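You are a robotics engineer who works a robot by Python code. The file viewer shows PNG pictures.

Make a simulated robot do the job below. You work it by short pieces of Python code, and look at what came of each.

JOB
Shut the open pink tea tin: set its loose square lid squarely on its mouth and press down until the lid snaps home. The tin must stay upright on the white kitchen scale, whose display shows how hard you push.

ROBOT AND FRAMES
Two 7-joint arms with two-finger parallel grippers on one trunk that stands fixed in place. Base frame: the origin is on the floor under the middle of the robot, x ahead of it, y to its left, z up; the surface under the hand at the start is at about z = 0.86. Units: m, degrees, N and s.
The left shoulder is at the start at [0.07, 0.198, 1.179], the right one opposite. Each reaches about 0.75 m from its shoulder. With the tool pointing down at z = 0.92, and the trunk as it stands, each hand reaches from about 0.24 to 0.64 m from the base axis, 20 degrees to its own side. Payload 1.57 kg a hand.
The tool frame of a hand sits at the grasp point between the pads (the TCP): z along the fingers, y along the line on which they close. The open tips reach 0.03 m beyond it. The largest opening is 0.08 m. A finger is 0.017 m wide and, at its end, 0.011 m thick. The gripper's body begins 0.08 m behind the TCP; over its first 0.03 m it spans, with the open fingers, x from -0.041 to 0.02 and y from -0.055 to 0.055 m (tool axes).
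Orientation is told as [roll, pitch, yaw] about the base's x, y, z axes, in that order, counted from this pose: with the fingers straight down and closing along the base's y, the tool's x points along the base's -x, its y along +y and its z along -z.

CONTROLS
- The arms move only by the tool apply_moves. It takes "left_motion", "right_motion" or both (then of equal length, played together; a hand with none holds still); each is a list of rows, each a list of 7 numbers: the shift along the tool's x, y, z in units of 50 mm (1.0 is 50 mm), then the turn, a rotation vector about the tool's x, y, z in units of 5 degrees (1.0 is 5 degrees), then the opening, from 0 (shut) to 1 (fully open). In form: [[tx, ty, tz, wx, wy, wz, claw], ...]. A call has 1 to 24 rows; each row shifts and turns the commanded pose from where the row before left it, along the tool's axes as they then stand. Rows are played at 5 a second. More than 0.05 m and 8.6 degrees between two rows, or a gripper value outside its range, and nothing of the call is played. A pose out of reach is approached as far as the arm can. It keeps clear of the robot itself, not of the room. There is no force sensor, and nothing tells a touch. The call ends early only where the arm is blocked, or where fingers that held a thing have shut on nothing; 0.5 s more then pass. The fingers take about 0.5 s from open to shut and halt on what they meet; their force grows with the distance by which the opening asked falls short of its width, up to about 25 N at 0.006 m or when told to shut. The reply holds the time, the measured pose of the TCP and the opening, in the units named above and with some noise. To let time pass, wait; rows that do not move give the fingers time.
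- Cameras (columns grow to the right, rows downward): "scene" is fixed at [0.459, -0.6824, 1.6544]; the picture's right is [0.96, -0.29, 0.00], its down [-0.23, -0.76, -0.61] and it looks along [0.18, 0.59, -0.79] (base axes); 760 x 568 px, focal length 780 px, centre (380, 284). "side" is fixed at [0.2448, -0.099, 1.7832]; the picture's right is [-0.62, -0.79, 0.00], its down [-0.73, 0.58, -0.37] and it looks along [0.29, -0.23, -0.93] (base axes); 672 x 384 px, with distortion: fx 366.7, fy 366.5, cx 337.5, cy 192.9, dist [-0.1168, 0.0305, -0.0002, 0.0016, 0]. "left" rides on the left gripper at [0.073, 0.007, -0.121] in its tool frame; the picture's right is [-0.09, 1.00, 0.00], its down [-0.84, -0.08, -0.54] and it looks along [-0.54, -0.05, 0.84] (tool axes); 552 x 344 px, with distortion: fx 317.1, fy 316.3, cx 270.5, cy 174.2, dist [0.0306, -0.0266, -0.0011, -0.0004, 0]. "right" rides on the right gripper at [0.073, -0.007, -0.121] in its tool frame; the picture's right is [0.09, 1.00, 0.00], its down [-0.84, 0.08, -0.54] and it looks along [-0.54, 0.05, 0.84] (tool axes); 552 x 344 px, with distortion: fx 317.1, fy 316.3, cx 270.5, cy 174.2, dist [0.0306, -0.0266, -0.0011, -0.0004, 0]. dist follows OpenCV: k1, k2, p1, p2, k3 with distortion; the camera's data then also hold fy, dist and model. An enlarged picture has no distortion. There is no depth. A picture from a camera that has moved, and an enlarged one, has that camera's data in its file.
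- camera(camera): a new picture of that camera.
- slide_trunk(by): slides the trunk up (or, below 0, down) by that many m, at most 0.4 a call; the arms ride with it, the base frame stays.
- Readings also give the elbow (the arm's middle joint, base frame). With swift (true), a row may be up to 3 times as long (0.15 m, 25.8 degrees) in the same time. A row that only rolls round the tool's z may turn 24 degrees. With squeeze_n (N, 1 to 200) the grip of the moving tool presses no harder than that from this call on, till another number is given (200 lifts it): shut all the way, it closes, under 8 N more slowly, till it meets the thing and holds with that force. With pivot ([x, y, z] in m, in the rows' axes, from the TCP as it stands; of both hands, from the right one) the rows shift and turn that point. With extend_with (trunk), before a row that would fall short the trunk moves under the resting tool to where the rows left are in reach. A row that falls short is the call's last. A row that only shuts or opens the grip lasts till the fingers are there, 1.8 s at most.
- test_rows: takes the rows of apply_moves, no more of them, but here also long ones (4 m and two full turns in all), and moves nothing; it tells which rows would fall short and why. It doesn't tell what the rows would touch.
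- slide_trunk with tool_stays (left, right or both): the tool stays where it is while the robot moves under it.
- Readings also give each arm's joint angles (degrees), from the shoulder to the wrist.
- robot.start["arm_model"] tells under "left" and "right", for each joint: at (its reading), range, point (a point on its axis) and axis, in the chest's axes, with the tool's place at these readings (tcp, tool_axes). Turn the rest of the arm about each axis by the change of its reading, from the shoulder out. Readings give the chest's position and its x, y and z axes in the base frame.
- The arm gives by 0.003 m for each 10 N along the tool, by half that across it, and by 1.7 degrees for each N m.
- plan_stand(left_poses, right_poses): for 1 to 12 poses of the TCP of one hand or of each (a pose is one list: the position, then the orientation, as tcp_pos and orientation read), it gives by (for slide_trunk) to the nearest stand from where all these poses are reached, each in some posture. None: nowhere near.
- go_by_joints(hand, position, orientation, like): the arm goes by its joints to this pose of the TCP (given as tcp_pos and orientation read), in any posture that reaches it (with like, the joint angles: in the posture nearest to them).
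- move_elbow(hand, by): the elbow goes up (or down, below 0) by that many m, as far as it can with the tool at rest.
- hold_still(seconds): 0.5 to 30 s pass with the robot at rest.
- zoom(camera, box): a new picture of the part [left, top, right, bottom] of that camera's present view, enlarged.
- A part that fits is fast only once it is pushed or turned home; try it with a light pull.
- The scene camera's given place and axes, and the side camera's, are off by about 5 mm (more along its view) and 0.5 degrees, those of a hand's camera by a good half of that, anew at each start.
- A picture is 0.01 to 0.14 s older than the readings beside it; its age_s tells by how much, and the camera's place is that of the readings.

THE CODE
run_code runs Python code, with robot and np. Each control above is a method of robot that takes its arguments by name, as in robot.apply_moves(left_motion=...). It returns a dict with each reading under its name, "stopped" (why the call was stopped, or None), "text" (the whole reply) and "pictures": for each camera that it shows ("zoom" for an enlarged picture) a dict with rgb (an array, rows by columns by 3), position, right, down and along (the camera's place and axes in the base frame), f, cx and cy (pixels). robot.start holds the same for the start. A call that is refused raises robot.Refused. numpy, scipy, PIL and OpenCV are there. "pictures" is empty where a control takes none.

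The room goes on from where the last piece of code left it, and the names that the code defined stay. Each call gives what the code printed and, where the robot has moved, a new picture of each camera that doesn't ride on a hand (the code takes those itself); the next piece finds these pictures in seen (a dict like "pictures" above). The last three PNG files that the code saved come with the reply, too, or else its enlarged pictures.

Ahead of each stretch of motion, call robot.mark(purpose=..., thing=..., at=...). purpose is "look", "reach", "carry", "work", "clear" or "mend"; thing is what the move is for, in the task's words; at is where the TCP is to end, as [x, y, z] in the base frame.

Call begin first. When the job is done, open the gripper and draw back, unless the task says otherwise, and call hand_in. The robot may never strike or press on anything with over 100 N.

Request:
begin()

```text
The code runs in /workdir/runs/start0.
time: 0.0
left_tcp_pos: [0.4501, -0.0029, 1.1511]
left_orientation: [0.0, 0.1, 0.1]
left_grip_width: 0.0799
left_joint angles: [106.1, 15.0, -73.9, 87.0, 105.4, -110.3, 77.1]
left_elbow: [0.3063, 0.2358, 1.2555]
right_tcp_pos: [0.3924, -0.3726, 1.2249]
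right_orientation: [0.0, 0.1, 0.0]
right_grip_width: 0.0798
right_joint angles: [-2.5, 145.5, -6.9, 74.6, -34.0, 96.3, 165.7]
right_elbow: [0.105, -0.3424, 1.3811]
trunk travel left (down, up): [-0.752, 0.188]
chest position: [0.0029, -0.0014, 1.1792]
chest axes: [[1.0, -0.0002, -0.0025], [0.0002, 1.0, 0.0011], [0.0025, -0.0011, 1.0]]
at 0 s; pictures: scene, side
```

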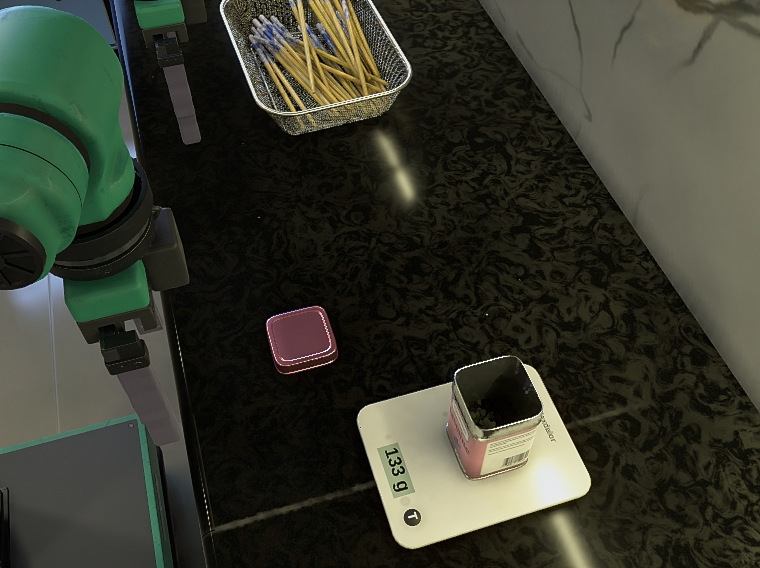

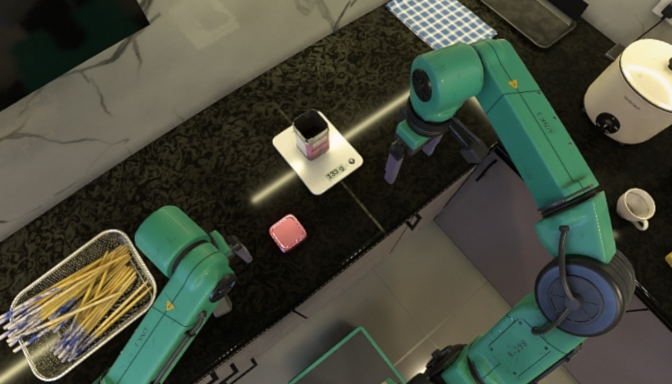

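```python
from PIL import Image
import cv2
print(robot.start.keys())
def sv(p,name):
    Image.fromarray(p['rgb']).save(name)
def info(p):
    return {k:(v if k!='rgb' else v.shape) for k,v in p.items()}
Z={}
for n,c,b in [('s_lid','scene',[250,290,360,390]),('s_tin','scene',[420,340,570,490]),('d_lid','side',[256,202,320,266]),('d_tin','side',[275,98,347,170])]:
    r=robot.zoom(camera=c,box=b)
    Z[n]=r['pictures']['zoom']; print(n,info(Z[n])); sv(Z[n],n+'.png')
print(robot.start['arm_model'])
```

```text
dict_keys(['stopped', 'text', 'time', 'left_tcp_pos', 'left_orientation', 'left_grip_width', 'left_joint angles', 'left_elbow', 'right_tcp_pos', 'right_orientation', 'right_grip_width', 'right_joint angles', 'right_elbow', 'trunk travel left (down, up)', 'chest position', 'chest axes', 'pictures', 'arm_model'])
s_lid {'position': array([ 0.459 , -0.6824,  1.6544]), 'right': array([ 0.9561, -0.2929,  0.    ]), 'down': array([-0.2316, -0.7559, -0.6124]), 'along': array([ 0.1794,  0.5855, -0.7906]), 'f': 4432.0, 'cx': 806.0, 'cy': -34.1, 'age_s': 0.039, 'rgb': (568, 760, 3)}
s_tin {'position': array([ 0.459 , -0.6824,  1.6544]), 'right': array([ 0.9561, -0.2929,  0.    ]), 'down': array([-0.2316, -0.7559, -0.6124]), 'along': array([ 0.1794,  0.5855, -0.7906]), 'f': 2954.7, 'cx': -55.5, 'cy': -212.1, 'age_s': 0.039, 'rgb': (568, 760, 3)}
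d_lid {'position': array([ 0.2448, -0.099 ,  1.7832]), 'right': array([-0.6186, -0.7857,  0.    ]), 'down': array([-0.731 ,  0.5755, -0.3666]), 'along': array([ 0.2881, -0.2268, -0.9304]), 'f': 2172.6, 'cx': 632.2, 'cy': -54.1, 'age_s': 0.032, 'rgb': (384, 672, 3)}
d_tin {'position': array([ 0.2448, -0.099 ,  1.7832]), 'right': array([-0.6186, -0.7857,  0.    ]), 'down': array([-0.731 ,  0.5755, -0.3666]), 'along': array([ 0.2881, -0.2268, -0.9304]), 'f': 1925.8, 'cx': 476.9, 'cy': 504.3, 'age_s': 0.032, 'rgb': (384, 672, 3)}
{'left': {'at': [106.1, 14.97, -73.92, 86.99, 105.4, -110.35, 77.13], 'range': [[-66.0, 170.0], [-23.0, 147.0], [-147.0, 147.0], [2.0, 144.0], [-164.0, 164.0], [-115.0, 115.0], [-172.0, 172.0]], 'point': [[0.0671, 0.1349, 0.0003], [0.0671, 0.1997, 0.0002], [0.1366, 0.2191, 0.0205], [0.3033, 0.2385, 0.077], [0.3479, 0.1638, 0.116], [0.4445, -0.0004, 0.1841], [0.4447, -0.0005, 0.1291]], 'axis': [[0.0, -1.0, 0.0011], [-0.2797, 0.0011, 0.9601], [-0.9275, -0.2587, -0.2699], [0.3374, -0.2686, -0.9022], [-0.2094, 0.913, -0.3502], [-0.9744, -0.2248, -0.0032], [-0.0037, 0.0018, 1.0]], 'slides': [False, False, False, False, False, False, False], 'tcp': [0.4453, -0.0007, -0.0259], 'tool_axes': [[-1.0, -0.0021, -0.0037], [-0.0021, 1.0, -0.0018], [0.0037, -0.0018, -1.0]]}, 'right': {'at': [-2.53, 145.53, -6.89, 74.65, -34.01, 96.26, 165.74], 'range': [[-66.0, 170.0], [-23.0, 147.0], [-147.0, 147.0], [2.0, 144.0], [-164.0, 164.0], [-115.0, 115.0], [-172.0, 172.0]], 'point': [[0.0671, -0.1322, 0.0006], [0.0671, -0.197, 0.0007], [0.0697, -0.2394, 0.0625], [0.1032, -0.3409, 0.2036], [0.1847, -0.3777, 0.2368], [0.3856, -0.3696, 0.2587], [0.3858, -0.3697, 0.2037]], 'axis': [[0.0, -1.0, 0.0011], [-0.9991, 0.0, 0.0417], [0.0344, -0.565, 0.8243], [0.1432, 0.8191, 0.5555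], [0.9629, -0.245, 0.113], [0.2467, 0.9691, -0.0004], [0.0038, -0.0014, -1.0]], 'slides': [False, False, False, False, False, False, False], 'tcp': [0.3864, -0.3699, 0.0487], 'tool_axes': [[-1.0, 0.0003, -0.0038], [0.0003, 1.0, -0.0014], [0.0038, -0.0014, -1.0]]}}
at 0 s; pictures: s_tin.png, d_lid.png, d_tin.png
```

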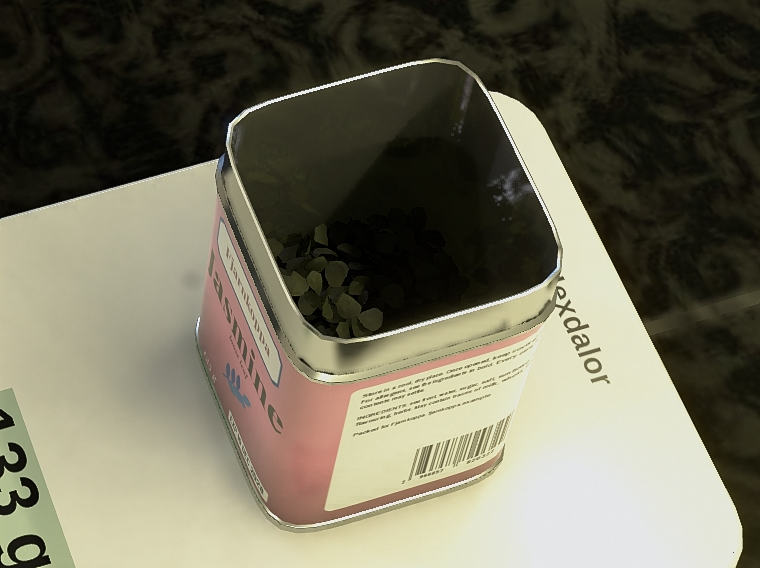

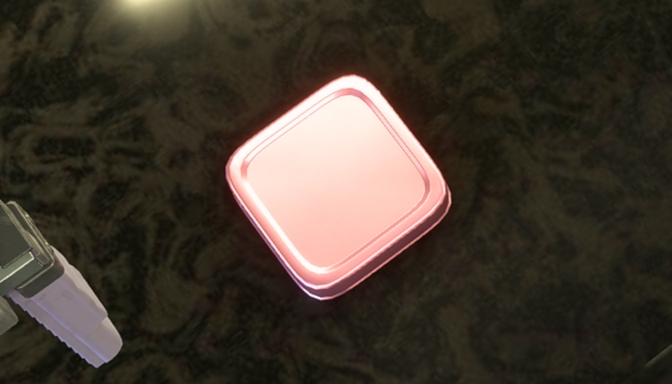

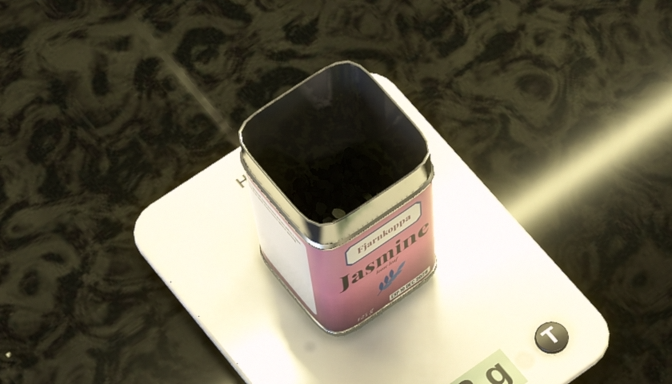

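View /workdir/runs/start0/s_lid.png

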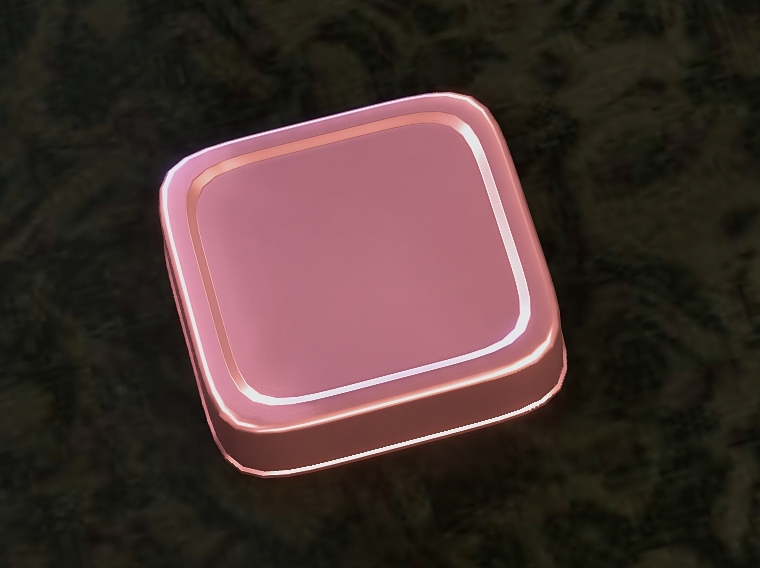

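```python
H0={}
for c in ['right','left']:
    r=robot.camera(camera=c); H0[c]=r['pictures'][c]; print(info(H0[c])); sv(H0[c],c+'0.png')
```

```text
{'position': array([ 0.3196, -0.3804,  1.3472]), 'right': array([-9.310e-02,  9.957e-01,  9.000e-04]), 'down': array([0.8372, 0.0779, 0.5414]), 'along': array([ 0.539 ,  0.0512, -0.8407]), 'f': 317.1, 'cx': 270.5, 'cy': 174.2, 'fy': 316.3, 'dist': array([ 0.0306, -0.0266, -0.0011, -0.0004,  0.    ]), 'model': 'radial', 'age_s': 0.048, 'rgb': (344, 552, 3)}
{'position': array([0.3787, 0.0045, 1.2708]), 'right': array([ 8.95e-02,  9.96e-01, -4.00e-04]), 'down': array([ 0.8379, -0.0751,  0.5406]), 'along': array([ 0.5384, -0.0486, -0.8413]), 'f': 317.1, 'cx': 270.5, 'cy': 174.2, 'fy': 316.3, 'dist': array([ 0.0306, -0.0266, -0.0011, -0.0004,  0.    ]), 'model': 'radial', 'age_s': 0.055, 'rgb': (344, 552, 3)}
at 0 s; pictures: right0.png, left0.png
```

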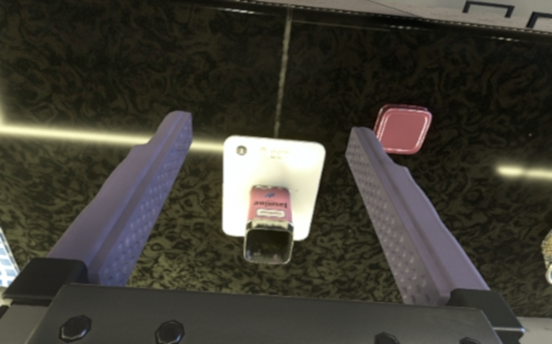

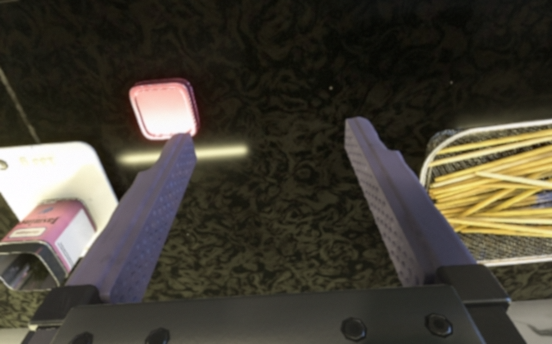

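```python
for n,c,b in [('r_lid','right',[365,95,440,165]),('r_tin','right',[220,175,316,275]),('l_lid','left',[120,70,210,150])]:
    r=robot.zoom(camera=c,box=b)
    Z[n]=r['pictures']['zoom']; print(n,info(Z[n])); sv(Z[n],n+'.png')
def ray(p,uv):
    u,v=uv
    if 'dist' in p:
        K=np.array([[p['f'],0,p['cx']],[0,p['fy'],p['cy']],[0,0,1]])
        x,y=cv2.undistortPoints(np.array([[[u,v]]],float),K,np.array(p['dist']))[0,0]
    else:
        x,y=(u-p['cx'])/p['f'],(v-p['cy'])/p['f']
    d=np.array(p['right'])*x+np.array(p['down'])*y+np.array(p['along'])
    return np.array(p['position']),d/np.linalg.norm(d)
def atz(p,uv,z):
    o,d=ray(p,uv); return o+d*(z-o[2])/d[2]
def tri(obs):
    A=np.zeros((3,3));b=np.zeros(3)
    rs=[ray(p,uv) for p,uv in obs]
    for o,d in rs:
        M=np.eye(3)-np.outer(d,d);A+=M;b+=M@o
    X=np.linalg.solve(A,b)
    return X,[round(float(np.linalg.norm(np.cross(X-o,d))),4) for o,d in rs]
def proj(p,X):
    X=np.atleast_2d(X)-np.array(p['position'])
    z=X@np.array(p['along']);x=X@np.array(p['right'])/z;y=X@np.array(p['down'])/z
    if 'dist' in p:
        k1,k2,p1,p2,k3=p['dist'];r2=x*x+y*y;s=1+k1*r2+k2*r2*r2
        x,y=x*s+2*p1*x*y+p2*(r2+2*x*x),y*s+p1*(r2+2*y*y)+2*p2*x*y
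    return np.c_[x*p['f']+p['cx'],y*p.get('fy',p['f'])+p['cy']]
print(tri([(Z['s_lid'],(358,260)),(Z['d_lid'],(337,180))]))
print(tri([(Z['s_tin'],(393,198)),(Z['d_tin'],(335,142))]))
```

```text
r_lid {'position': array([ 0.3196, -0.3804,  1.3472]), 'right': array([-9.310e-02,  9.957e-01,  9.000e-04]), 'down': array([0.8372, 0.0779, 0.5414]), 'along': array([ 0.539 ,  0.0512, -0.8407]), 'f': 1572.7, 'cx': -375.4, 'cy': 391.7, 'age_s': 0.048, 'rgb': (347, 552, 3)}
r_tin {'position': array([ 0.3196, -0.3804,  1.3472]), 'right': array([-9.310e-02,  9.957e-01,  9.000e-04]), 'down': array([0.8372, 0.0779, 0.5414]), 'along': array([ 0.539 ,  0.0512, -0.8407]), 'f': 1098.9, 'cx': 284.5, 'cy': -3.0, 'age_s': 0.048, 'rgb': (347, 552, 3)}
l_lid {'position': array([0.3787, 0.0045, 1.2708]), 'right': array([ 8.95e-02,  9.96e-01, -4.00e-04]), 'down': array([ 0.8379, -0.0751,  0.5406]), 'along': array([ 0.5384, -0.0486, -0.8413]), 'f': 1375.5, 'cx': 730.8, 'cy': 450.6, 'age_s': 0.055, 'rgb': (347, 552, 3)}
(array([ 0.52096619, -0.15301978,  0.87460812]), [0.0013, 0.0013])
(array([ 0.67871263, -0.35328302,  0.99252673]), [0.0013, 0.0013])
at 0 s; pictures: r_lid.png, r_tin.png, l_lid.png
```

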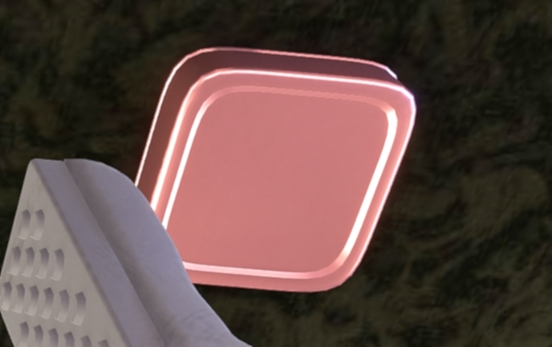

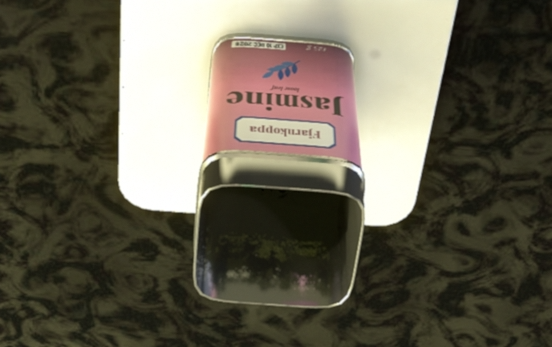

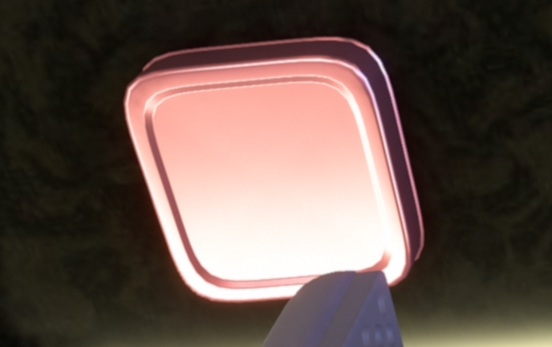

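```python
def rect(p,c,z,half=0.05,n=500,grid=True):
    # image: up = +x, left = +y
    g=(np.arange(n)-n/2)*(2*half/n)
    Y,X=np.meshgrid(c[1]-g,c[0]-g)
    uv=proj(p,np.c_[X.ravel(),Y.ravel(),np.full(n*n,z)]).astype(np.float32)
    im=cv2.remap(p['rgb'],uv[:,0].reshape(n,n),uv[:,1].reshape(n,n),cv2.INTER_CUBIC)
    if grid:
        st=n/(2*half)*0.01
        for i in range(-10,11):
            for j in range(-10,11):
                cv2.circle(im,(int(round(n/2+i*st)),int(round(n/2+j*st))),1 if i or j else 3,(0,255,255),-1)
    return im
Image.fromarray(np.vstack([np.hstack([rect(Z[k],(0.521,-0.153),0.876) for k in ks]) for ks in (['s_lid','d_lid'],['r_lid','l_lid'])])).save('a.png')
Image.fromarray(np.hstack([rect(Z[k],(0.679,-0.353),0.9925) for k in ['s_tin','d_tin','r_tin']])).save('b.png')
print(robot.plan_stand(right_poses=[[0.521,-0.153,0.89,0,0,0],[0.679,-0.353,1.04,0,0,0],[0.679,-0.353,0.99,0,0,0]]))
```

```text
{'stopped': None, 'text': 'by: None', 'by': None, 'pictures': {}}
at 0 s; pictures: scene, side, a.png, b.png
```

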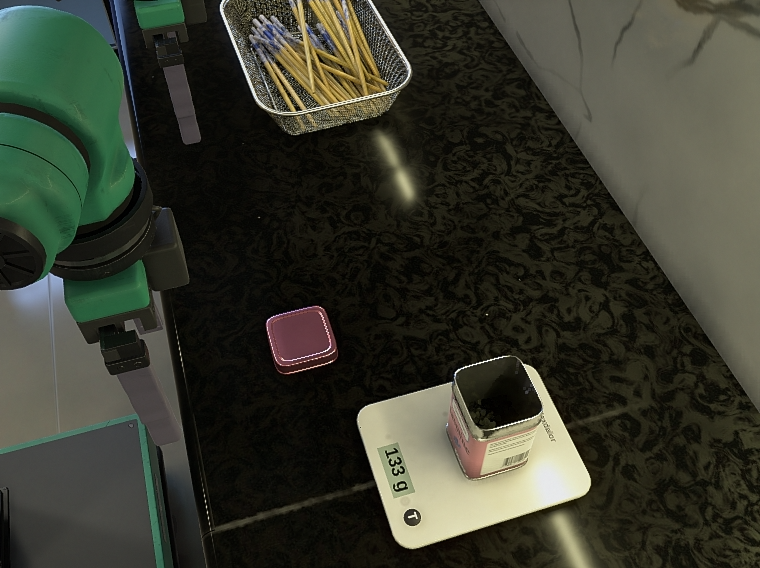

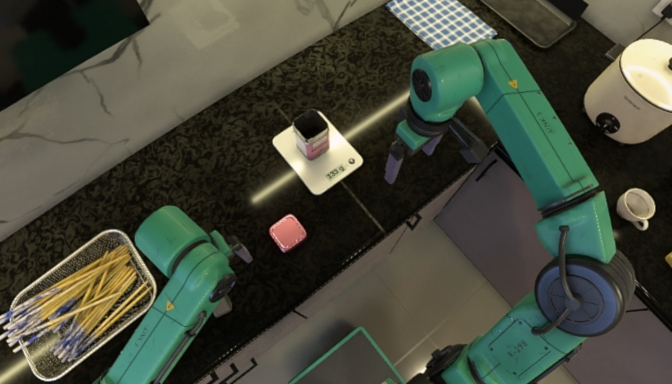

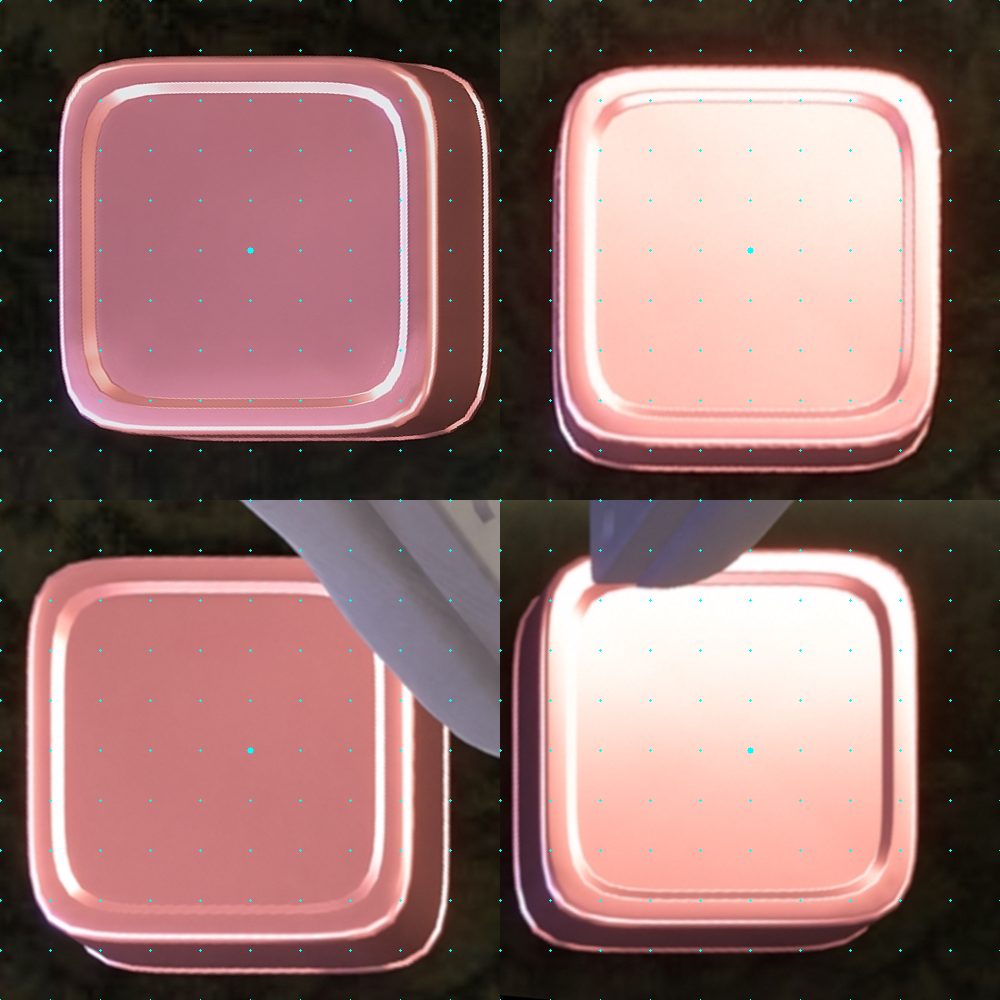

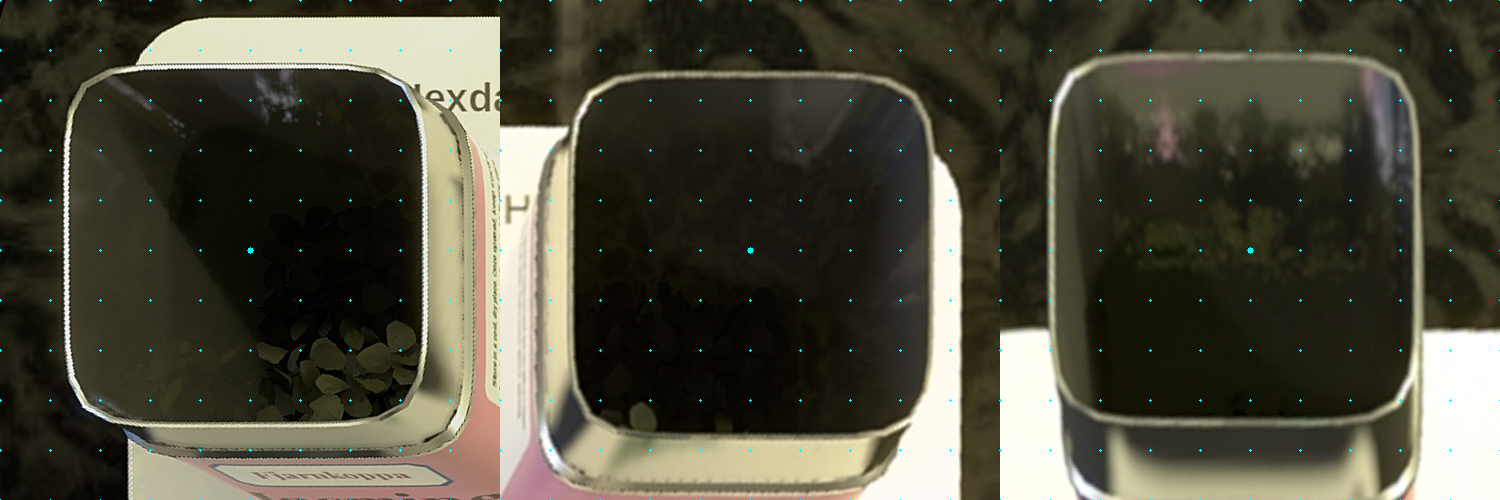

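```python
from scipy.spatial.transform import Rotation as Rot, Slerp
R0=np.diag([-1.,1,-1])
def Rof(o): return Rot.from_euler('xyz',o,degrees=True).as_matrix()@R0
cmd={'p':np.array(robot.start['right_tcp_pos']),'R':Rof(robot.start['right_orientation'])}
def rows_from(poses,p,R):
    rows=[]
    for q,Q,g in poses:
        t=R.T@(q-p)/0.05; w=np.degrees(Rot.from_matrix(R.T@Q).as_rotvec())/5
        rows.append([float(x) for x in (*t,*w,g)]); p,R=q,Q
    return rows
def line(p,R,q,Q,n,g,ease=True):
    sl=Slerp([0,1],Rot.from_matrix([R,Q])); out=[]
    for i in range(1,n+1):
        s=i/n
        if ease: s=0.5*s+0.5*(s*s*(3-2*s))
        out.append((p+(np.array(q)-p)*s,sl(min(s,1)).as_matrix(),g))
    return out
for th in (25,30,35,40):
    t=np.radians(th); a=np.array([np.sin(t),0,-np.cos(t)]); Q=Rof([0,-th,0])
    g=np.array([0.521,-0.152,0.870])-0.024*a; pl=np.array([0.679,-0.352,0.986])-0.024*a
    ps=[(g+[-0.02,0,0.06],Q,1),(g,Q,1),(g+[0.02,-0.02,0.15],Q,1),(pl+[0,0,0.04],Q,1),(pl,Q,1),(pl+[0.01,0,-0.02],Q,1)]
    print(th,robot.plan_stand(right_poses=[[*p,0,-th,0] for p,_,_ in ps])['text'])
    print(robot.test_rows(right_motion=rows_from(ps,cmd['p'],cmd['R']))['text'])
```

```text
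25 by: None
right hand would fall short: row 1, 2, 3, 4, 5, 6 (row 1: joint 2, 7 at its end (1 is at the shoulder); short by 0.297 m and 21.0 degrees; another posture of the arm reaches the last pose; with extend_with the robot looks for a place from which the rows are in reach)
30 by: None
right hand would fall short: row 1, 2, 3, 4, 6 (row 1: joint 2, 7 at its end (1 is at the shoulder); short by 0.297 m and 25.0 degrees; another posture of the arm reaches the last pose; with extend_with the robot looks for a place from which the rows are in reach)
35 by: 0.0
right hand would fall short: row 1, 2, 3, 4 (row 1: joint 2, 7 at its end (1 is at the shoulder); short by 0.298 m and 28.0 degrees; another posture of the arm reaches the last pose; with extend_with the robot looks for a place from which the rows are in reach)
40 by: 0.0
right hand would fall short: row 1, 2, 3, 4 (row 1: joint 2, 7 at its end (1 is at the shoulder); short by 0.298 m and 33.0 degrees; another posture of the arm reaches the last pose; with extend_with the robot looks for a place from which the rows are in reach)
at 0 s; pictures: scene, side
```

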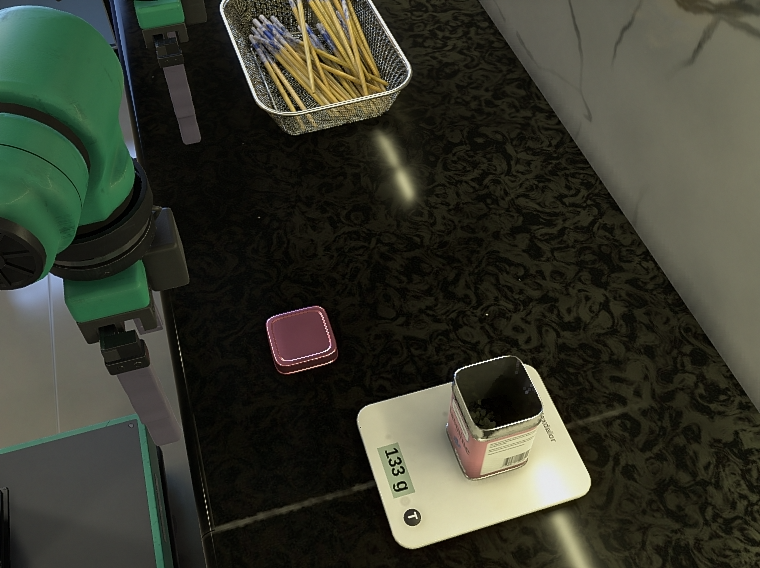

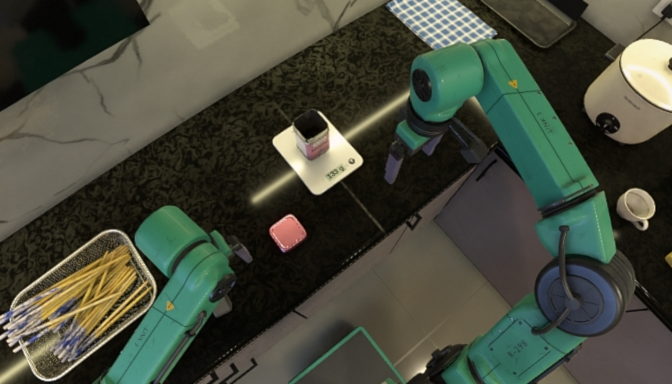

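```python
from scipy.optimize import least_squares
M=robot.start['arm_model']['right']
CP=np.array(robot.start['chest position']);CA=np.array(robot.start['chest axes']).T
lo,hi=np.array(M['range']).T
def fk(q,pts=False):
    R=np.eye(3);t=np.zeros(3);P=[]
    for i in range(7):
        ax=np.array(M['axis'][i]);ax=ax/np.linalg.norm(ax);pt=np.array(M['point'][i])
        P.append(CP+CA@(R@pt+t))
        Ri=Rot.from_rotvec(ax*np.radians(q[i]-M['at'][i])).as_matrix()
        t=R@(pt-Ri@pt)+t;R=R@Ri
    p=CP+CA@(R@np.array(M['tcp'])+t);Q=CA@R@np.array(M['tool_axes']).T
    return (p,Q,np.array(P)) if pts else (p,Q)
def ik(p,Q,q0,w=1e-4,m=3):
    def f(q):
        a,A=fk(q);return np.r_[(a-p)*10,Rot.from_matrix(A.T@Q).as_rotvec()*2,w*(q-q0)]
    s=least_squares(f,np.clip(q0,lo+m+.1,hi-m-.1),bounds=(lo+m,hi-m),max_nfev=60)
    return s.x,np.linalg.norm(s.fun[:6])
q0=np.array(robot.start['right_joint angles']);print(fk(q0))
th=38;t=np.radians(th); a=np.array([np.sin(t),0,-np.cos(t)]); Q=Rof([0,-th,0])
g=np.array([0.521,-0.152,0.870])-0.024*a; pl=np.array([0.679,-0.352,0.986])-0.024*a
rng=np.random.default_rng(0)
np.set_printoptions(precision=4,suppress=True,linewidth=150)
for name,p in [('pre',g+[-0.02,0,0.06]),('pl',pl)]:
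    sols=[]
    for i in range(50):
        q,e=ik(p,Q,q0 if i==0 else rng.uniform(lo,hi))
        if e<0.01: sols.append(q)
    print(name)
    for q in sorted(sols,key=lambda q:np.abs(q-q0).sum()):
        print(q.round(0),'elbow',fk(q,True)[2][3].round(2),'margin',np.minimum(q-lo,hi-q).min().round(0))
```

```text
(array([ 0.38926172, -0.37159356,  1.22678871]), array([[-1.00000869e+00,  4.30848063e-04,  1.80514010e-03],
       [ 4.39693081e-04,  1.00000146e+00,  4.29322067e-04],
       [-1.80475166e-03,  4.29463776e-04, -1.00001021e+00]]))
pre
[-45. 144.  18. 133.  34. -42. 120.] elbow [ 0.23 -0.34  1.31] margin 3.0
[-45. 144.  18. 133.  34. -42. 120.] elbow [ 0.23 -0.34  1.31] margin 3.0
[-45. 144.  18. 133.  34. -42. 120.] elbow [ 0.23 -0.34  1.31] margin 3.0
[-51. 136.  25. 133.  36. -49. 111.] elbow [ 0.23 -0.36  1.28] margin 11.0
[-57. 131.  32. 133.  36. -53. 105.] elbow [ 0.23 -0.38  1.25] margin 9.0
[-63. 127.  38. 133.  36. -57. 101.] elbow [ 0.23 -0.39  1.23] margin 3.0
[ -58.  133.   47.  115. -119.   51. -100.] elbow [ 0.24 -0.37  1.26] margin 8.0
[ 18.  34. -38. 129.  12. -92.  48.] elbow [ 0.16 -0.32  0.98] margin 15.0
[ 26.  44. -47. 130.  19. -88.  58.] elbow [ 0.17 -0.36  1.02] margin 14.0
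[ 10.  13. -26. 126.  -2. -96.  29.] elbow [ 0.14 -0.24  0.94] margin 18.0
[  9.   4. -23. 125.  -8. -96.  21.] elbow [ 0.13 -0.21  0.94] margin 19.0
[ 42.  55. -63. 132.  26. -82.  70.] elbow [ 0.19 -0.39  1.07] margin 12.0
[  6. -18. -14. 122. -22. -93.   2.] elbow [ 0.12 -0.12  0.95] margin 5.0
[ 49.  58. -71. 132.  28. -79.  73.] elbow [ 0.19 -0.4   1.08] margin 12.0
[  6. -20. -13. 121. -24. -92.   0.] elbow [ 0.12 -0.11  0.95] margin 3.0
[ 74.  62. -97. 133.  32. -72.  83.] elbow [ 0.21 -0.41  1.14] margin 11.0
[  27.   43.  -25.  120. -149.   88. -142.] elbow [ 0.18 -0.36  1.02] margin 15.0
[ 76.  62. -99. 133.  32. -71.  84.] elbow [ 0.21 -0.41  1.14] margin 11.0
[  82.   62. -105.  133.   33.  -70.   86.] elbow [ 0.21 -0.41  1.15] margin 11.0
[  92.   61. -116.  133.   34.  -67.   89.] elbow [ 0.21 -0.4   1.17] margin 11.0
[  58.   58.  -61.  117. -135.   76. -124.] elbow [ 0.21 -0.4   1.11] margin 27.0
[  69.   60.  -73.  117. -132.   72. -120.] elbow [ 0.21 -0.4   1.13] margin 27.0
[  75.   60.  -80.  117. -131.   71. -118.] elbow [ 0.22 -0.4   1.15] margin 27.0
[ 115.   54. -139.  133.   36.  -58.  100.] elbow [ 0.22 -0.39  1.23] margin 8.0
[ 101.   57. -109.  116. -125.   62. -109.] elbow [ 0.23 -0.39  1.2 ] margin 28.0
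[ 104.   56. -112.  116. -124.   60. -108.] elbow [ 0.23 -0.39  1.21] margin 28.0
[ 131.   38. -144.  115. -115.   43.  -93.] elbow [ 0.24 -0.34  1.3 ] margin 3.0
pl
[-60. 143.  15.  58. -22.  28. 161.] elbow [ 0.26 -0.34  1.26] margin 4.0
[-59. 144.  11.  59. -17.  27. 158.] elbow [ 0.26 -0.34  1.26] margin 3.0
[  57.   35.  -12.   54. -141.   73.  168.] elbow [ 0.26 -0.34  1.09] margin 4.0
[  57.   36.  -15.   54. -139.   72.  169.] elbow [ 0.26 -0.34  1.09] margin 3.0
[  57.   36.  -15.   54. -139.   72.  169.] elbow [ 0.26 -0.34  1.09] margin 3.0
[  53.   23.   11.   58. -161.   79.  159.] elbow [ 0.27 -0.3   1.06] margin 3.0
[-56. 144.  25.  76. 114. -25.  26.] elbow [ 0.26 -0.34  1.28] margin 3.0
[-56. 144.  25.  76. 114. -25.  26.] elbow [ 0.26 -0.34  1.28] margin 3.0
[-62. 136.  39.  77.  98. -32.  32.] elbow [ 0.25 -0.36  1.25] margin 4.0
[ 61.  -3.  49.  67. 161.  81. 136.] elbow [ 0.3  -0.21  1.07] margin 3.0
[ 61.  -3.  49.  67. 161.  81. 136.] elbow [ 0.3  -0.21  1.07] margin 3.0
[ 72. -13.  71.  71. 142.  76. 124.] elbow [ 0.31 -0.17  1.11] margin 10.0
[ 79. -16.  82.  73. 134.  72. 119.] elbow [ 0.31 -0.16  1.14] margin 7.0
[ 52.  23. -11.  69.  25. -80.   2.] elbow [ 0.27 -0.29  1.06] margin 35.0
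[ 52.  27. -17.  70.  31. -78.   5.] elbow [ 0.26 -0.31  1.06] margin 37.0
[ 52.  28. -18.  70.  31. -78.   6.] elbow [ 0.26 -0.31  1.06] margin 37.0
[ 55.  37. -31.  72.  42. -74.  13.] elbow [ 0.25 -0.34  1.08] margin 41.0
[ 61.  45. -47.  74.  52. -67.  19.] elbow [ 0.25 -0.36  1.1 ] margin 48.0
[ 55.   8.   8.  64.   5. -82. -11.] elbow [ 0.29 -0.24  1.06] margin 31.0
[ 73.  51. -68.  75.  63. -60.  25.] elbow [ 0.24 -0.38  1.14] margin 55.0
[ 58.   3.  17.  62.  -3. -82. -16.] elbow [ 0.29 -0.22  1.07] margin 26.0
[ 59.   1.  21.  61.  -7. -81. -19.] elbow [ 0.3  -0.21  1.07] margin 24.0
[ 79.  53. -78.  76.  67. -56.  27.] elbow [ 0.24 -0.38  1.15] margin 59.0
[104. -14. 119.  76. 109.  52. 105.] elbow [ 0.31 -0.16  1.23] margin 9.0
[ 65.  -6.  34.  58. -19. -79. -26.] elbow [ 0.31 -0.19  1.09] margin 17.0
[119.  -2. 144.  77.  87.  35. 102.] elbow [ 0.3  -0.21  1.28] margin 3.0
[ 74. -11.  54.  55. -36. -74. -33.] elbow [ 0.31 -0.17  1.13] margin 12.0
[ 97. -13. 103.  50. -77. -57. -44.] elbow [ 0.32 -0.17  1.21] margin 10.0
[103. -11. 116.  49. -89. -52. -44.] elbow [ 0.32 -0.17  1.22] margin 12.0
[104. -11. 118.  49. -91. -51. -44.] elbow [ 0.32 -0.18  1.23] margin 12.0
at 0 s; pictures: none, as the robot has not moved
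```

```python
pre=g-0.03*a+[0,0,0.055]
print(pre)
for like in ([35,50,-55,131,23,-85,65],[26,44,-47,130,19,-88,58],[-51,136,25,133,36,-49,111]):
    q1,e=ik(pre,Q,np.array(like,float));print(q1.round(0),e)
    for s in np.linspace(0,1,9):
        p,R,P=fk(q0+(q1-q0)*s,True)
        d=(pre-cmd['p']);d/=np.linalg.norm(d)
        print('  ',p.round(3),R[:,2].round(2),'el',P[3].round(2),'wr',P[5].round(2),np.linalg.norm(np.cross(p-cmd['p'],d)).round(3))
S0=robot.start['pictures']
print('counter edge',atz(S0['scene'],(200,520),0.858),atz(S0['scene'],(170,300),0.858),'wall',atz(S0['scene'],(680,295),0.858))
```

```text
[ 0.4878 -0.152   0.9676]
[ 37.  50. -54. 132.  26. -87.  64.] 2.4235467668898015e-06
   [ 0.389 -0.372  1.227] [ 0.  0. -1.] el [ 0.11 -0.34  1.38] wr [ 0.39 -0.37  1.44] 0.003
   [ 0.447 -0.374  1.19 ] [ 0.34  0.23 -0.91] el [ 0.09 -0.38  1.35] wr [ 0.38 -0.42  1.38] 0.051
   [ 0.501 -0.37   1.173] [ 0.63  0.37 -0.68] el [ 0.08 -0.42  1.31] wr [ 0.37 -0.45  1.32] 0.098
   [ 0.544 -0.37   1.161] [ 0.83  0.37 -0.42] el [ 0.08 -0.44  1.26] wr [ 0.37 -0.45  1.25] 0.138
   [ 0.573 -0.369  1.138] [ 0.94  0.24 -0.26] el [ 0.09 -0.45  1.21] wr [ 0.38 -0.42  1.19] 0.165
   [ 0.587 -0.351  1.094] [ 0.96  0.08 -0.26] el [ 0.1  -0.45  1.16] wr [ 0.38 -0.37  1.15] 0.171
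   [ 0.58  -0.304  1.039] [ 0.91 -0.02 -0.4 ] el [ 0.13 -0.43  1.11] wr [ 0.39 -0.3   1.12] 0.148
   [ 0.548 -0.231  0.992] [ 0.79 -0.02 -0.61] el [ 0.16 -0.41  1.07] wr [ 0.38 -0.23  1.12] 0.088
   [ 0.488 -0.152  0.968] [ 0.62 -0.   -0.79] el [ 0.19 -0.38  1.05] wr [ 0.36 -0.15  1.13] 0.0
[ 29.  44. -45. 131.  21. -91.  57.] 2.8208188912310233e-06
   [ 0.389 -0.372  1.227] [ 0.  0. -1.] el [ 0.11 -0.34  1.38] wr [ 0.39 -0.37  1.44] 0.003
   [ 0.45  -0.372  1.186] [ 0.34  0.24 -0.91] el [ 0.09 -0.39  1.35] wr [ 0.38 -0.42  1.38] 0.054
   [ 0.507 -0.365  1.166] [ 0.63  0.38 -0.68] el [ 0.09 -0.42  1.3 ] wr [ 0.37 -0.45  1.31] 0.102
   [ 0.551 -0.363  1.154] [ 0.83  0.37 -0.41] el [ 0.09 -0.44  1.25] wr [ 0.38 -0.44  1.24] 0.142
   [ 0.579 -0.363  1.131] [ 0.94  0.23 -0.24] el [ 0.09 -0.45  1.19] wr [ 0.38 -0.41  1.18] 0.168
   [ 0.591 -0.348  1.088] [ 0.97  0.06 -0.24] el [ 0.11 -0.44  1.14] wr [ 0.39 -0.36  1.14] 0.173
   [ 0.582 -0.304  1.034] [ 0.92 -0.05 -0.39] el [ 0.13 -0.43  1.09] wr [ 0.39 -0.29  1.12] 0.149
   [ 0.547 -0.232  0.988] [ 0.8  -0.05 -0.6 ] el [ 0.15 -0.4   1.05] wr [ 0.38 -0.22  1.11] 0.089
   [ 0.488 -0.152  0.968] [ 0.62 -0.   -0.79] el [ 0.18 -0.36  1.02] wr [ 0.36 -0.15  1.13] 0.0
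[-47. 136.  26. 135.  40. -48. 108.] 5.279297381045083e-06
   [ 0.389 -0.372  1.227] [ 0.  0. -1.] el [ 0.11 -0.34  1.38] wr [ 0.39 -0.37  1.44] 0.003
   [ 0.451 -0.307  1.188] [ 0.17  0.15 -0.97] el [ 0.13 -0.35  1.38] wr [ 0.42 -0.34  1.39] 0.045
   [ 0.496 -0.24   1.16 ] [ 0.31  0.33 -0.89] el [ 0.14 -0.35  1.37] wr [ 0.43 -0.31  1.35] 0.086
   [ 0.527 -0.181  1.14 ] [ 0.42  0.46 -0.78] el [ 0.16 -0.35  1.36] wr [ 0.44 -0.28  1.3 ] 0.119
   [ 0.549 -0.141  1.121] [ 0.54  0.51 -0.67] el [ 0.18 -0.35  1.35] wr [ 0.44 -0.25  1.26] 0.14
   [ 0.56  -0.12   1.095] [ 0.63  0.48 -0.61] el [ 0.19 -0.36  1.33] wr [ 0.43 -0.22  1.22] 0.14
   [ 0.556 -0.118  1.059] [ 0.7   0.36 -0.62] el [ 0.2  -0.36  1.32] wr [ 0.41 -0.19  1.19] 0.116
   [ 0.533 -0.13   1.013] [ 0.7   0.2  -0.69] el [ 0.21 -0.36  1.3 ] wr [ 0.39 -0.17  1.16] 0.067
   [ 0.488 -0.152  0.968] [ 0.62 -0.   -0.79] el [ 0.22 -0.36  1.29] wr [ 0.36 -0.15  1.13] 0.0
counter edge [ 0.3682 -0.336   0.858 ] [ 0.377 -0.039  0.858] wall [ 1.0008 -0.2218  0.858 ]
at 0 s; pictures: none, as the robot has not moved
```

```python
th=36;t=np.radians(th); a=np.array([np.sin(t),0,-np.cos(t)]); Q=Rof([0,-th,0])
g=np.array([0.521,-0.151,0.870])-0.024*a
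pre=g-0.015*a+[0,0,0.05]
robot.mark(purpose='reach',thing='loose square lid',at=g.tolist())
r=robot.go_by_joints(hand='right',position=pre.tolist(),orientation=[0,-th,0],like=[37,50,-54,132,26,-87,64])
print(pre,r['text'])
cmd={'p':pre.copy(),'R':Q.copy()}
last=r
H1=robot.camera(camera='right')['pictures']['right'];sv(H1,'h.png');print(info(H1))
```

```text
[ 0.4981 -0.151   0.9516] time: 4.8
left_tcp_pos: [0.4503, -0.0025, 1.1511]
left_orientation: [0.1, 0.1, 0.1]
left_grip_width: 0.0799
left_joint angles: [106.2, 14.8, -73.9, 86.8, 105.5, -110.5, 77.1]
left_elbow: [0.3088, 0.2347, 1.2547]
right_tcp_pos: [0.4988, -0.1508, 0.9527]
right_orientation: [0.2, -36.0, -0.2]
right_grip_width: 0.0798
right_joint angles: [37.2, 48.6, -54.4, 128.6, 27.0, -86.7, 62.9]
right_elbow: [0.191, -0.3718, 1.0414]
trunk travel left (down, up): [-0.752, 0.188]
chest position: [0.0044, -0.0005, 1.1781]
chest axes: [[1.0, 0.0, -0.0027], [0.0, 1.0, 0.0006], [0.0027, -0.0006, 1.0]]
{'position': array([ 0.3692, -0.1579,  1.0069]), 'right': array([-0.0738,  0.9961, -0.0492]), 'down': array([0.359 , 0.0726, 0.9305]), 'along': array([ 0.9304,  0.051 , -0.3629]), 'f': 317.1, 'cx': 270.5, 'cy': 174.2, 'fy': 316.3, 'dist': array([ 0.0306, -0.0266, -0.0011, -0.0004,  0.    ]), 'model': 'radial', 'age_s': 0.024, 'rgb': (344, 552, 3)}
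at 5 s; pictures: scene, side, h.png
```

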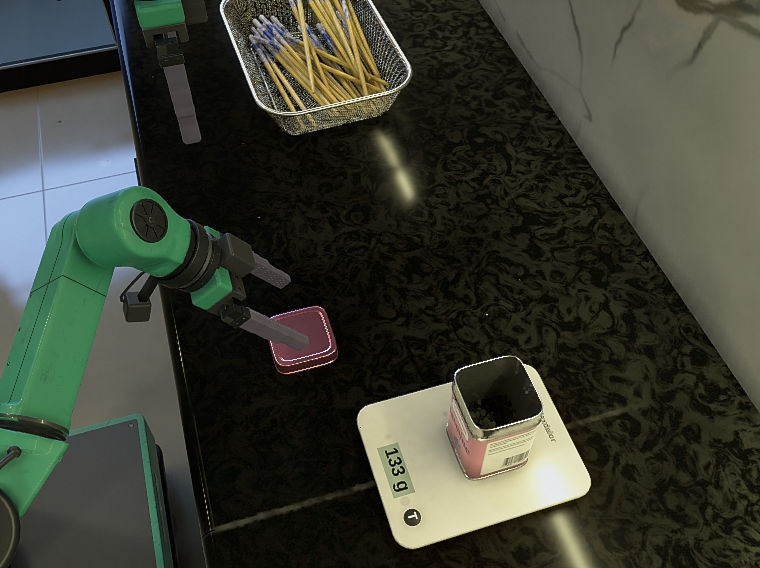

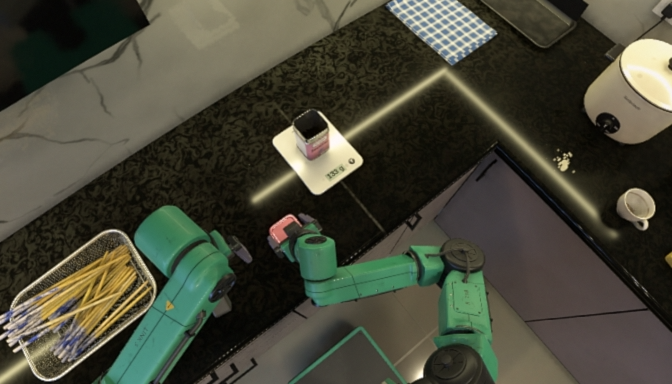

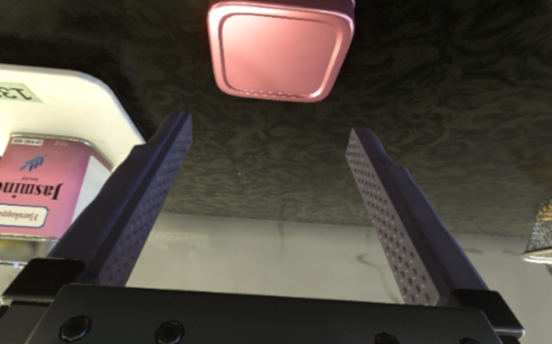

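```python
def zoom(c,b): return robot.zoom(camera=c,box=b)['pictures']['zoom']
Z['r1_lid']=zoom('right',[195,0,371,110])
Z['r1_tips']=zoom('right',[150,80,400,236])
Z['s1']=zoom('scene',[225,250,360,380])
def tool(r): return np.array(r['right_tcp_pos']),Rof(r['right_orientation'])
def draw(p,polys,col=(0,255,0),im=None,closed=True):
    im=p['rgb'].copy() if im is None else im
    for P in polys:
        uv=proj(p,P)
        cv2.polylines(im,[np.round(uv*16).astype(np.int32)],closed,col,1,cv2.LINE_AA,4)
    return im
def fingers(r,w=None):
    p,R=tool(r);w=r['right_grip_width'] if w is None else w
    return [p+np.array([[x,s*w/2,z] for x,z in [(-.0085,0),(-.0085,.03),(.0085,.03),(.0085,0)]])@R.T for s in (-1,1)]
def sq(c,w,yaw=0,rad=0.012):
    P=[]
    for k in range(4):
        a0=k*np.pi/2;cc=np.array([np.cos(a0+np.pi/4),np.sin(a0+np.pi/4)])*np.sqrt(2)*(w/2-rad)
        for b in np.linspace(0,np.pi/2,6): P.append(cc+rad*np.array([np.cos(a0+b),np.sin(a0+b)]))
    P=np.c_[np.array(P),np.zeros(len(P))]
    return Rot.from_euler('z',yaw,degrees=True).apply(P)+c
for k,n in [('r1_lid','a'),('r1_tips','b'),('s1','c')]:
    Image.fromarray(draw(Z[k],fingers(last)+[sq([0.521,-0.151,0.876],0.075)])).resize((1104,int(1104*Z[k]['rgb'].shape[0]/Z[k]['rgb'].shape[1])),Image.BICUBIC).save(n+'.png')
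```

```text
at 5 s; pictures: a.png, b.png, c.png
```

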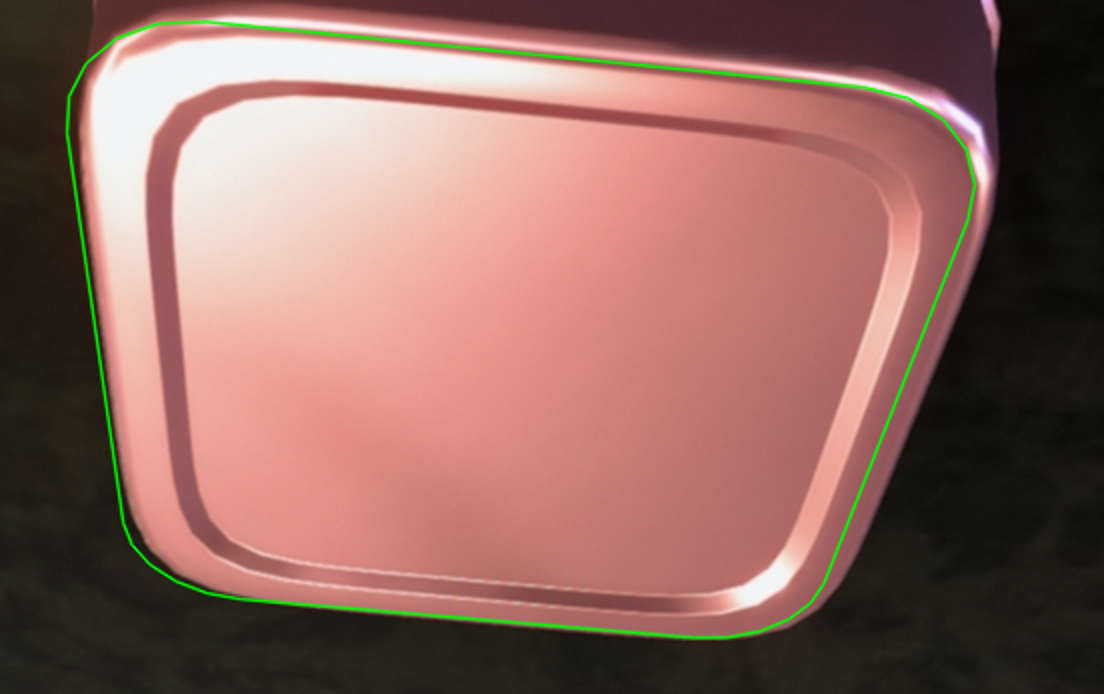

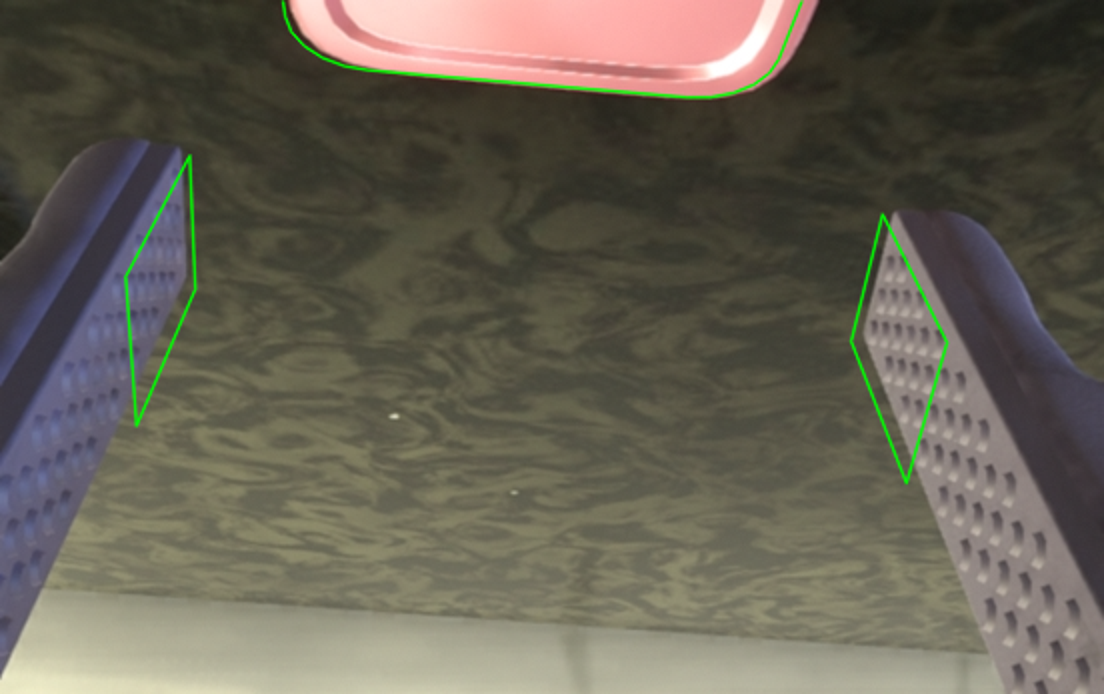

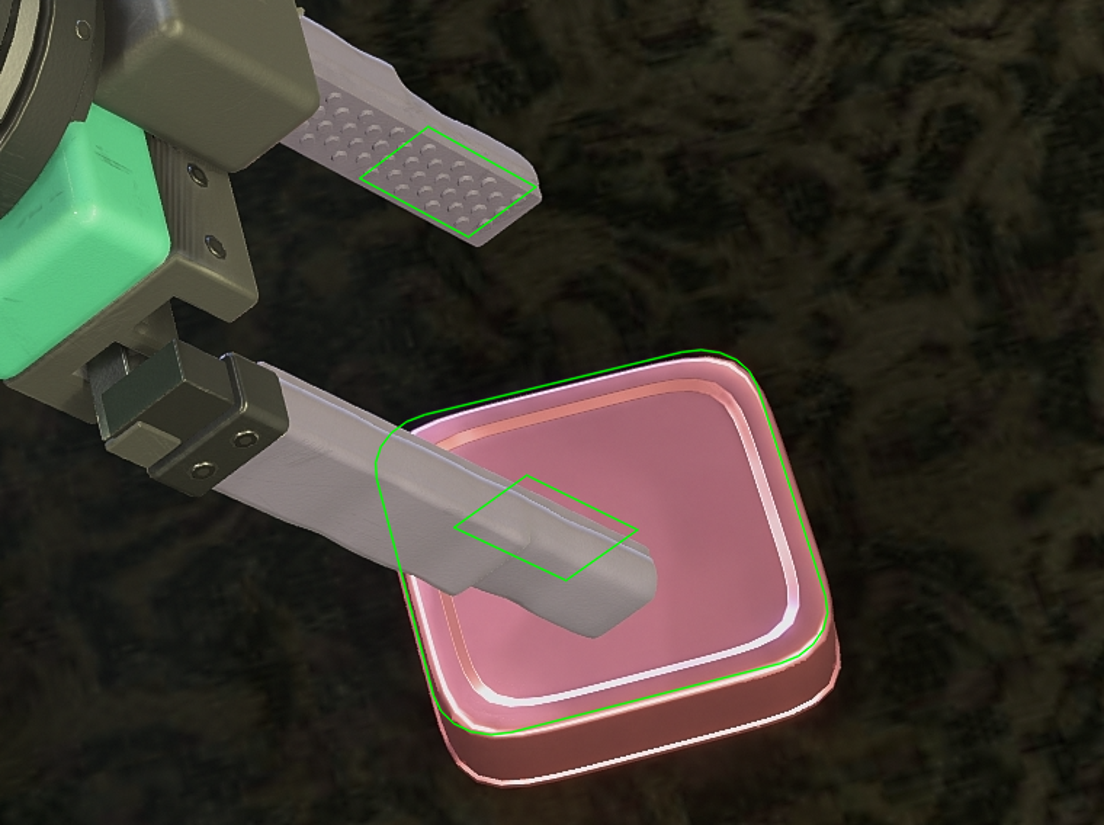

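```python
def go(poses,**kw):
    global last
    rows=rows_from(poses,cmd['p'],cmd['R'])
    r=robot.apply_moves(right_motion=rows,**kw)
    cmd['p'],cmd['R']=poses[-1][0].copy(),poses[-1][1].copy()
    last=r
    print('cmd',cmd['p'],'stopped',r['stopped'],{k:r[k] for k in ['time','right_tcp_pos','right_orientation','right_grip_width','right_joint angles','chest position']})
    return r
robot.mark(purpose='reach',thing='loose square lid',at=[0.508,-0.150,0.8915])
r=go(line(cmd['p'],cmd['R'],[0.5075,-0.150,0.911],Q,4,1))
print(r['text'])
Z['r2']=zoom('right',[160,20,400,170]);Z['s2']=zoom('scene',[240,280,360,390]);r2=last
def show(p,polys,n,W=1104):
    Image.fromarray(draw(p,polys)).resize((W,int(W*p['rgb'].shape[0]/p['rgb'].shape[1])),Image.BICUBIC).save(n+'.png')
for k,n in [('r2','a'),('s2','b')]:
    show(Z[k],fingers(last)+[sq([0.521,-0.150,0.876],0.075),sq([0.521,-0.150,0.859],0.075)],n)
```

```text
cmd [ 0.5075 -0.15    0.911 ] stopped None {'time': 6.0, 'right_tcp_pos': [0.5073, -0.1502, 0.9109], 'right_orientation': [0.2, -35.8, -0.2], 'right_grip_width': 0.0798, 'right_joint angles': [34.1, 47.0, -57.3, 122.7, 21.8, -80.4, 63.1], 'chest position': [0.0045, -0.0006, 1.1781]}
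time: 6.0
left_tcp_pos: [0.4504, -0.0025, 1.1511]
left_orientation: [0.1, 0.1, 0.1]
left_grip_width: 0.0799
left_joint angles: [106.2, 14.8, -73.9, 86.8, 105.5, -110.5, 77.1]
left_elbow: [0.3073, 0.2386, 1.2547]
right_tcp_pos: [0.5073, -0.1502, 0.9109]
right_orientation: [0.2, -35.8, -0.2]
right_grip_width: 0.0798
right_joint angles: [34.1, 47.0, -57.3, 122.7, 21.8, -80.4, 63.1]
right_elbow: [0.1857, -0.3639, 1.0334]
right joints allow a turn about the tool's z of: [160.0, -280.0]
trunk travel left (down, up): [-0.752, 0.188]
chest position: [0.0045, -0.0006, 1.1781]
chest axes: [[1.0, 0.0, -0.0028], [0.0, 1.0, 0.0007], [0.0028, -0.0007, 1.0]]
at 6 s; pictures: scene, side, a.png, b.png
```

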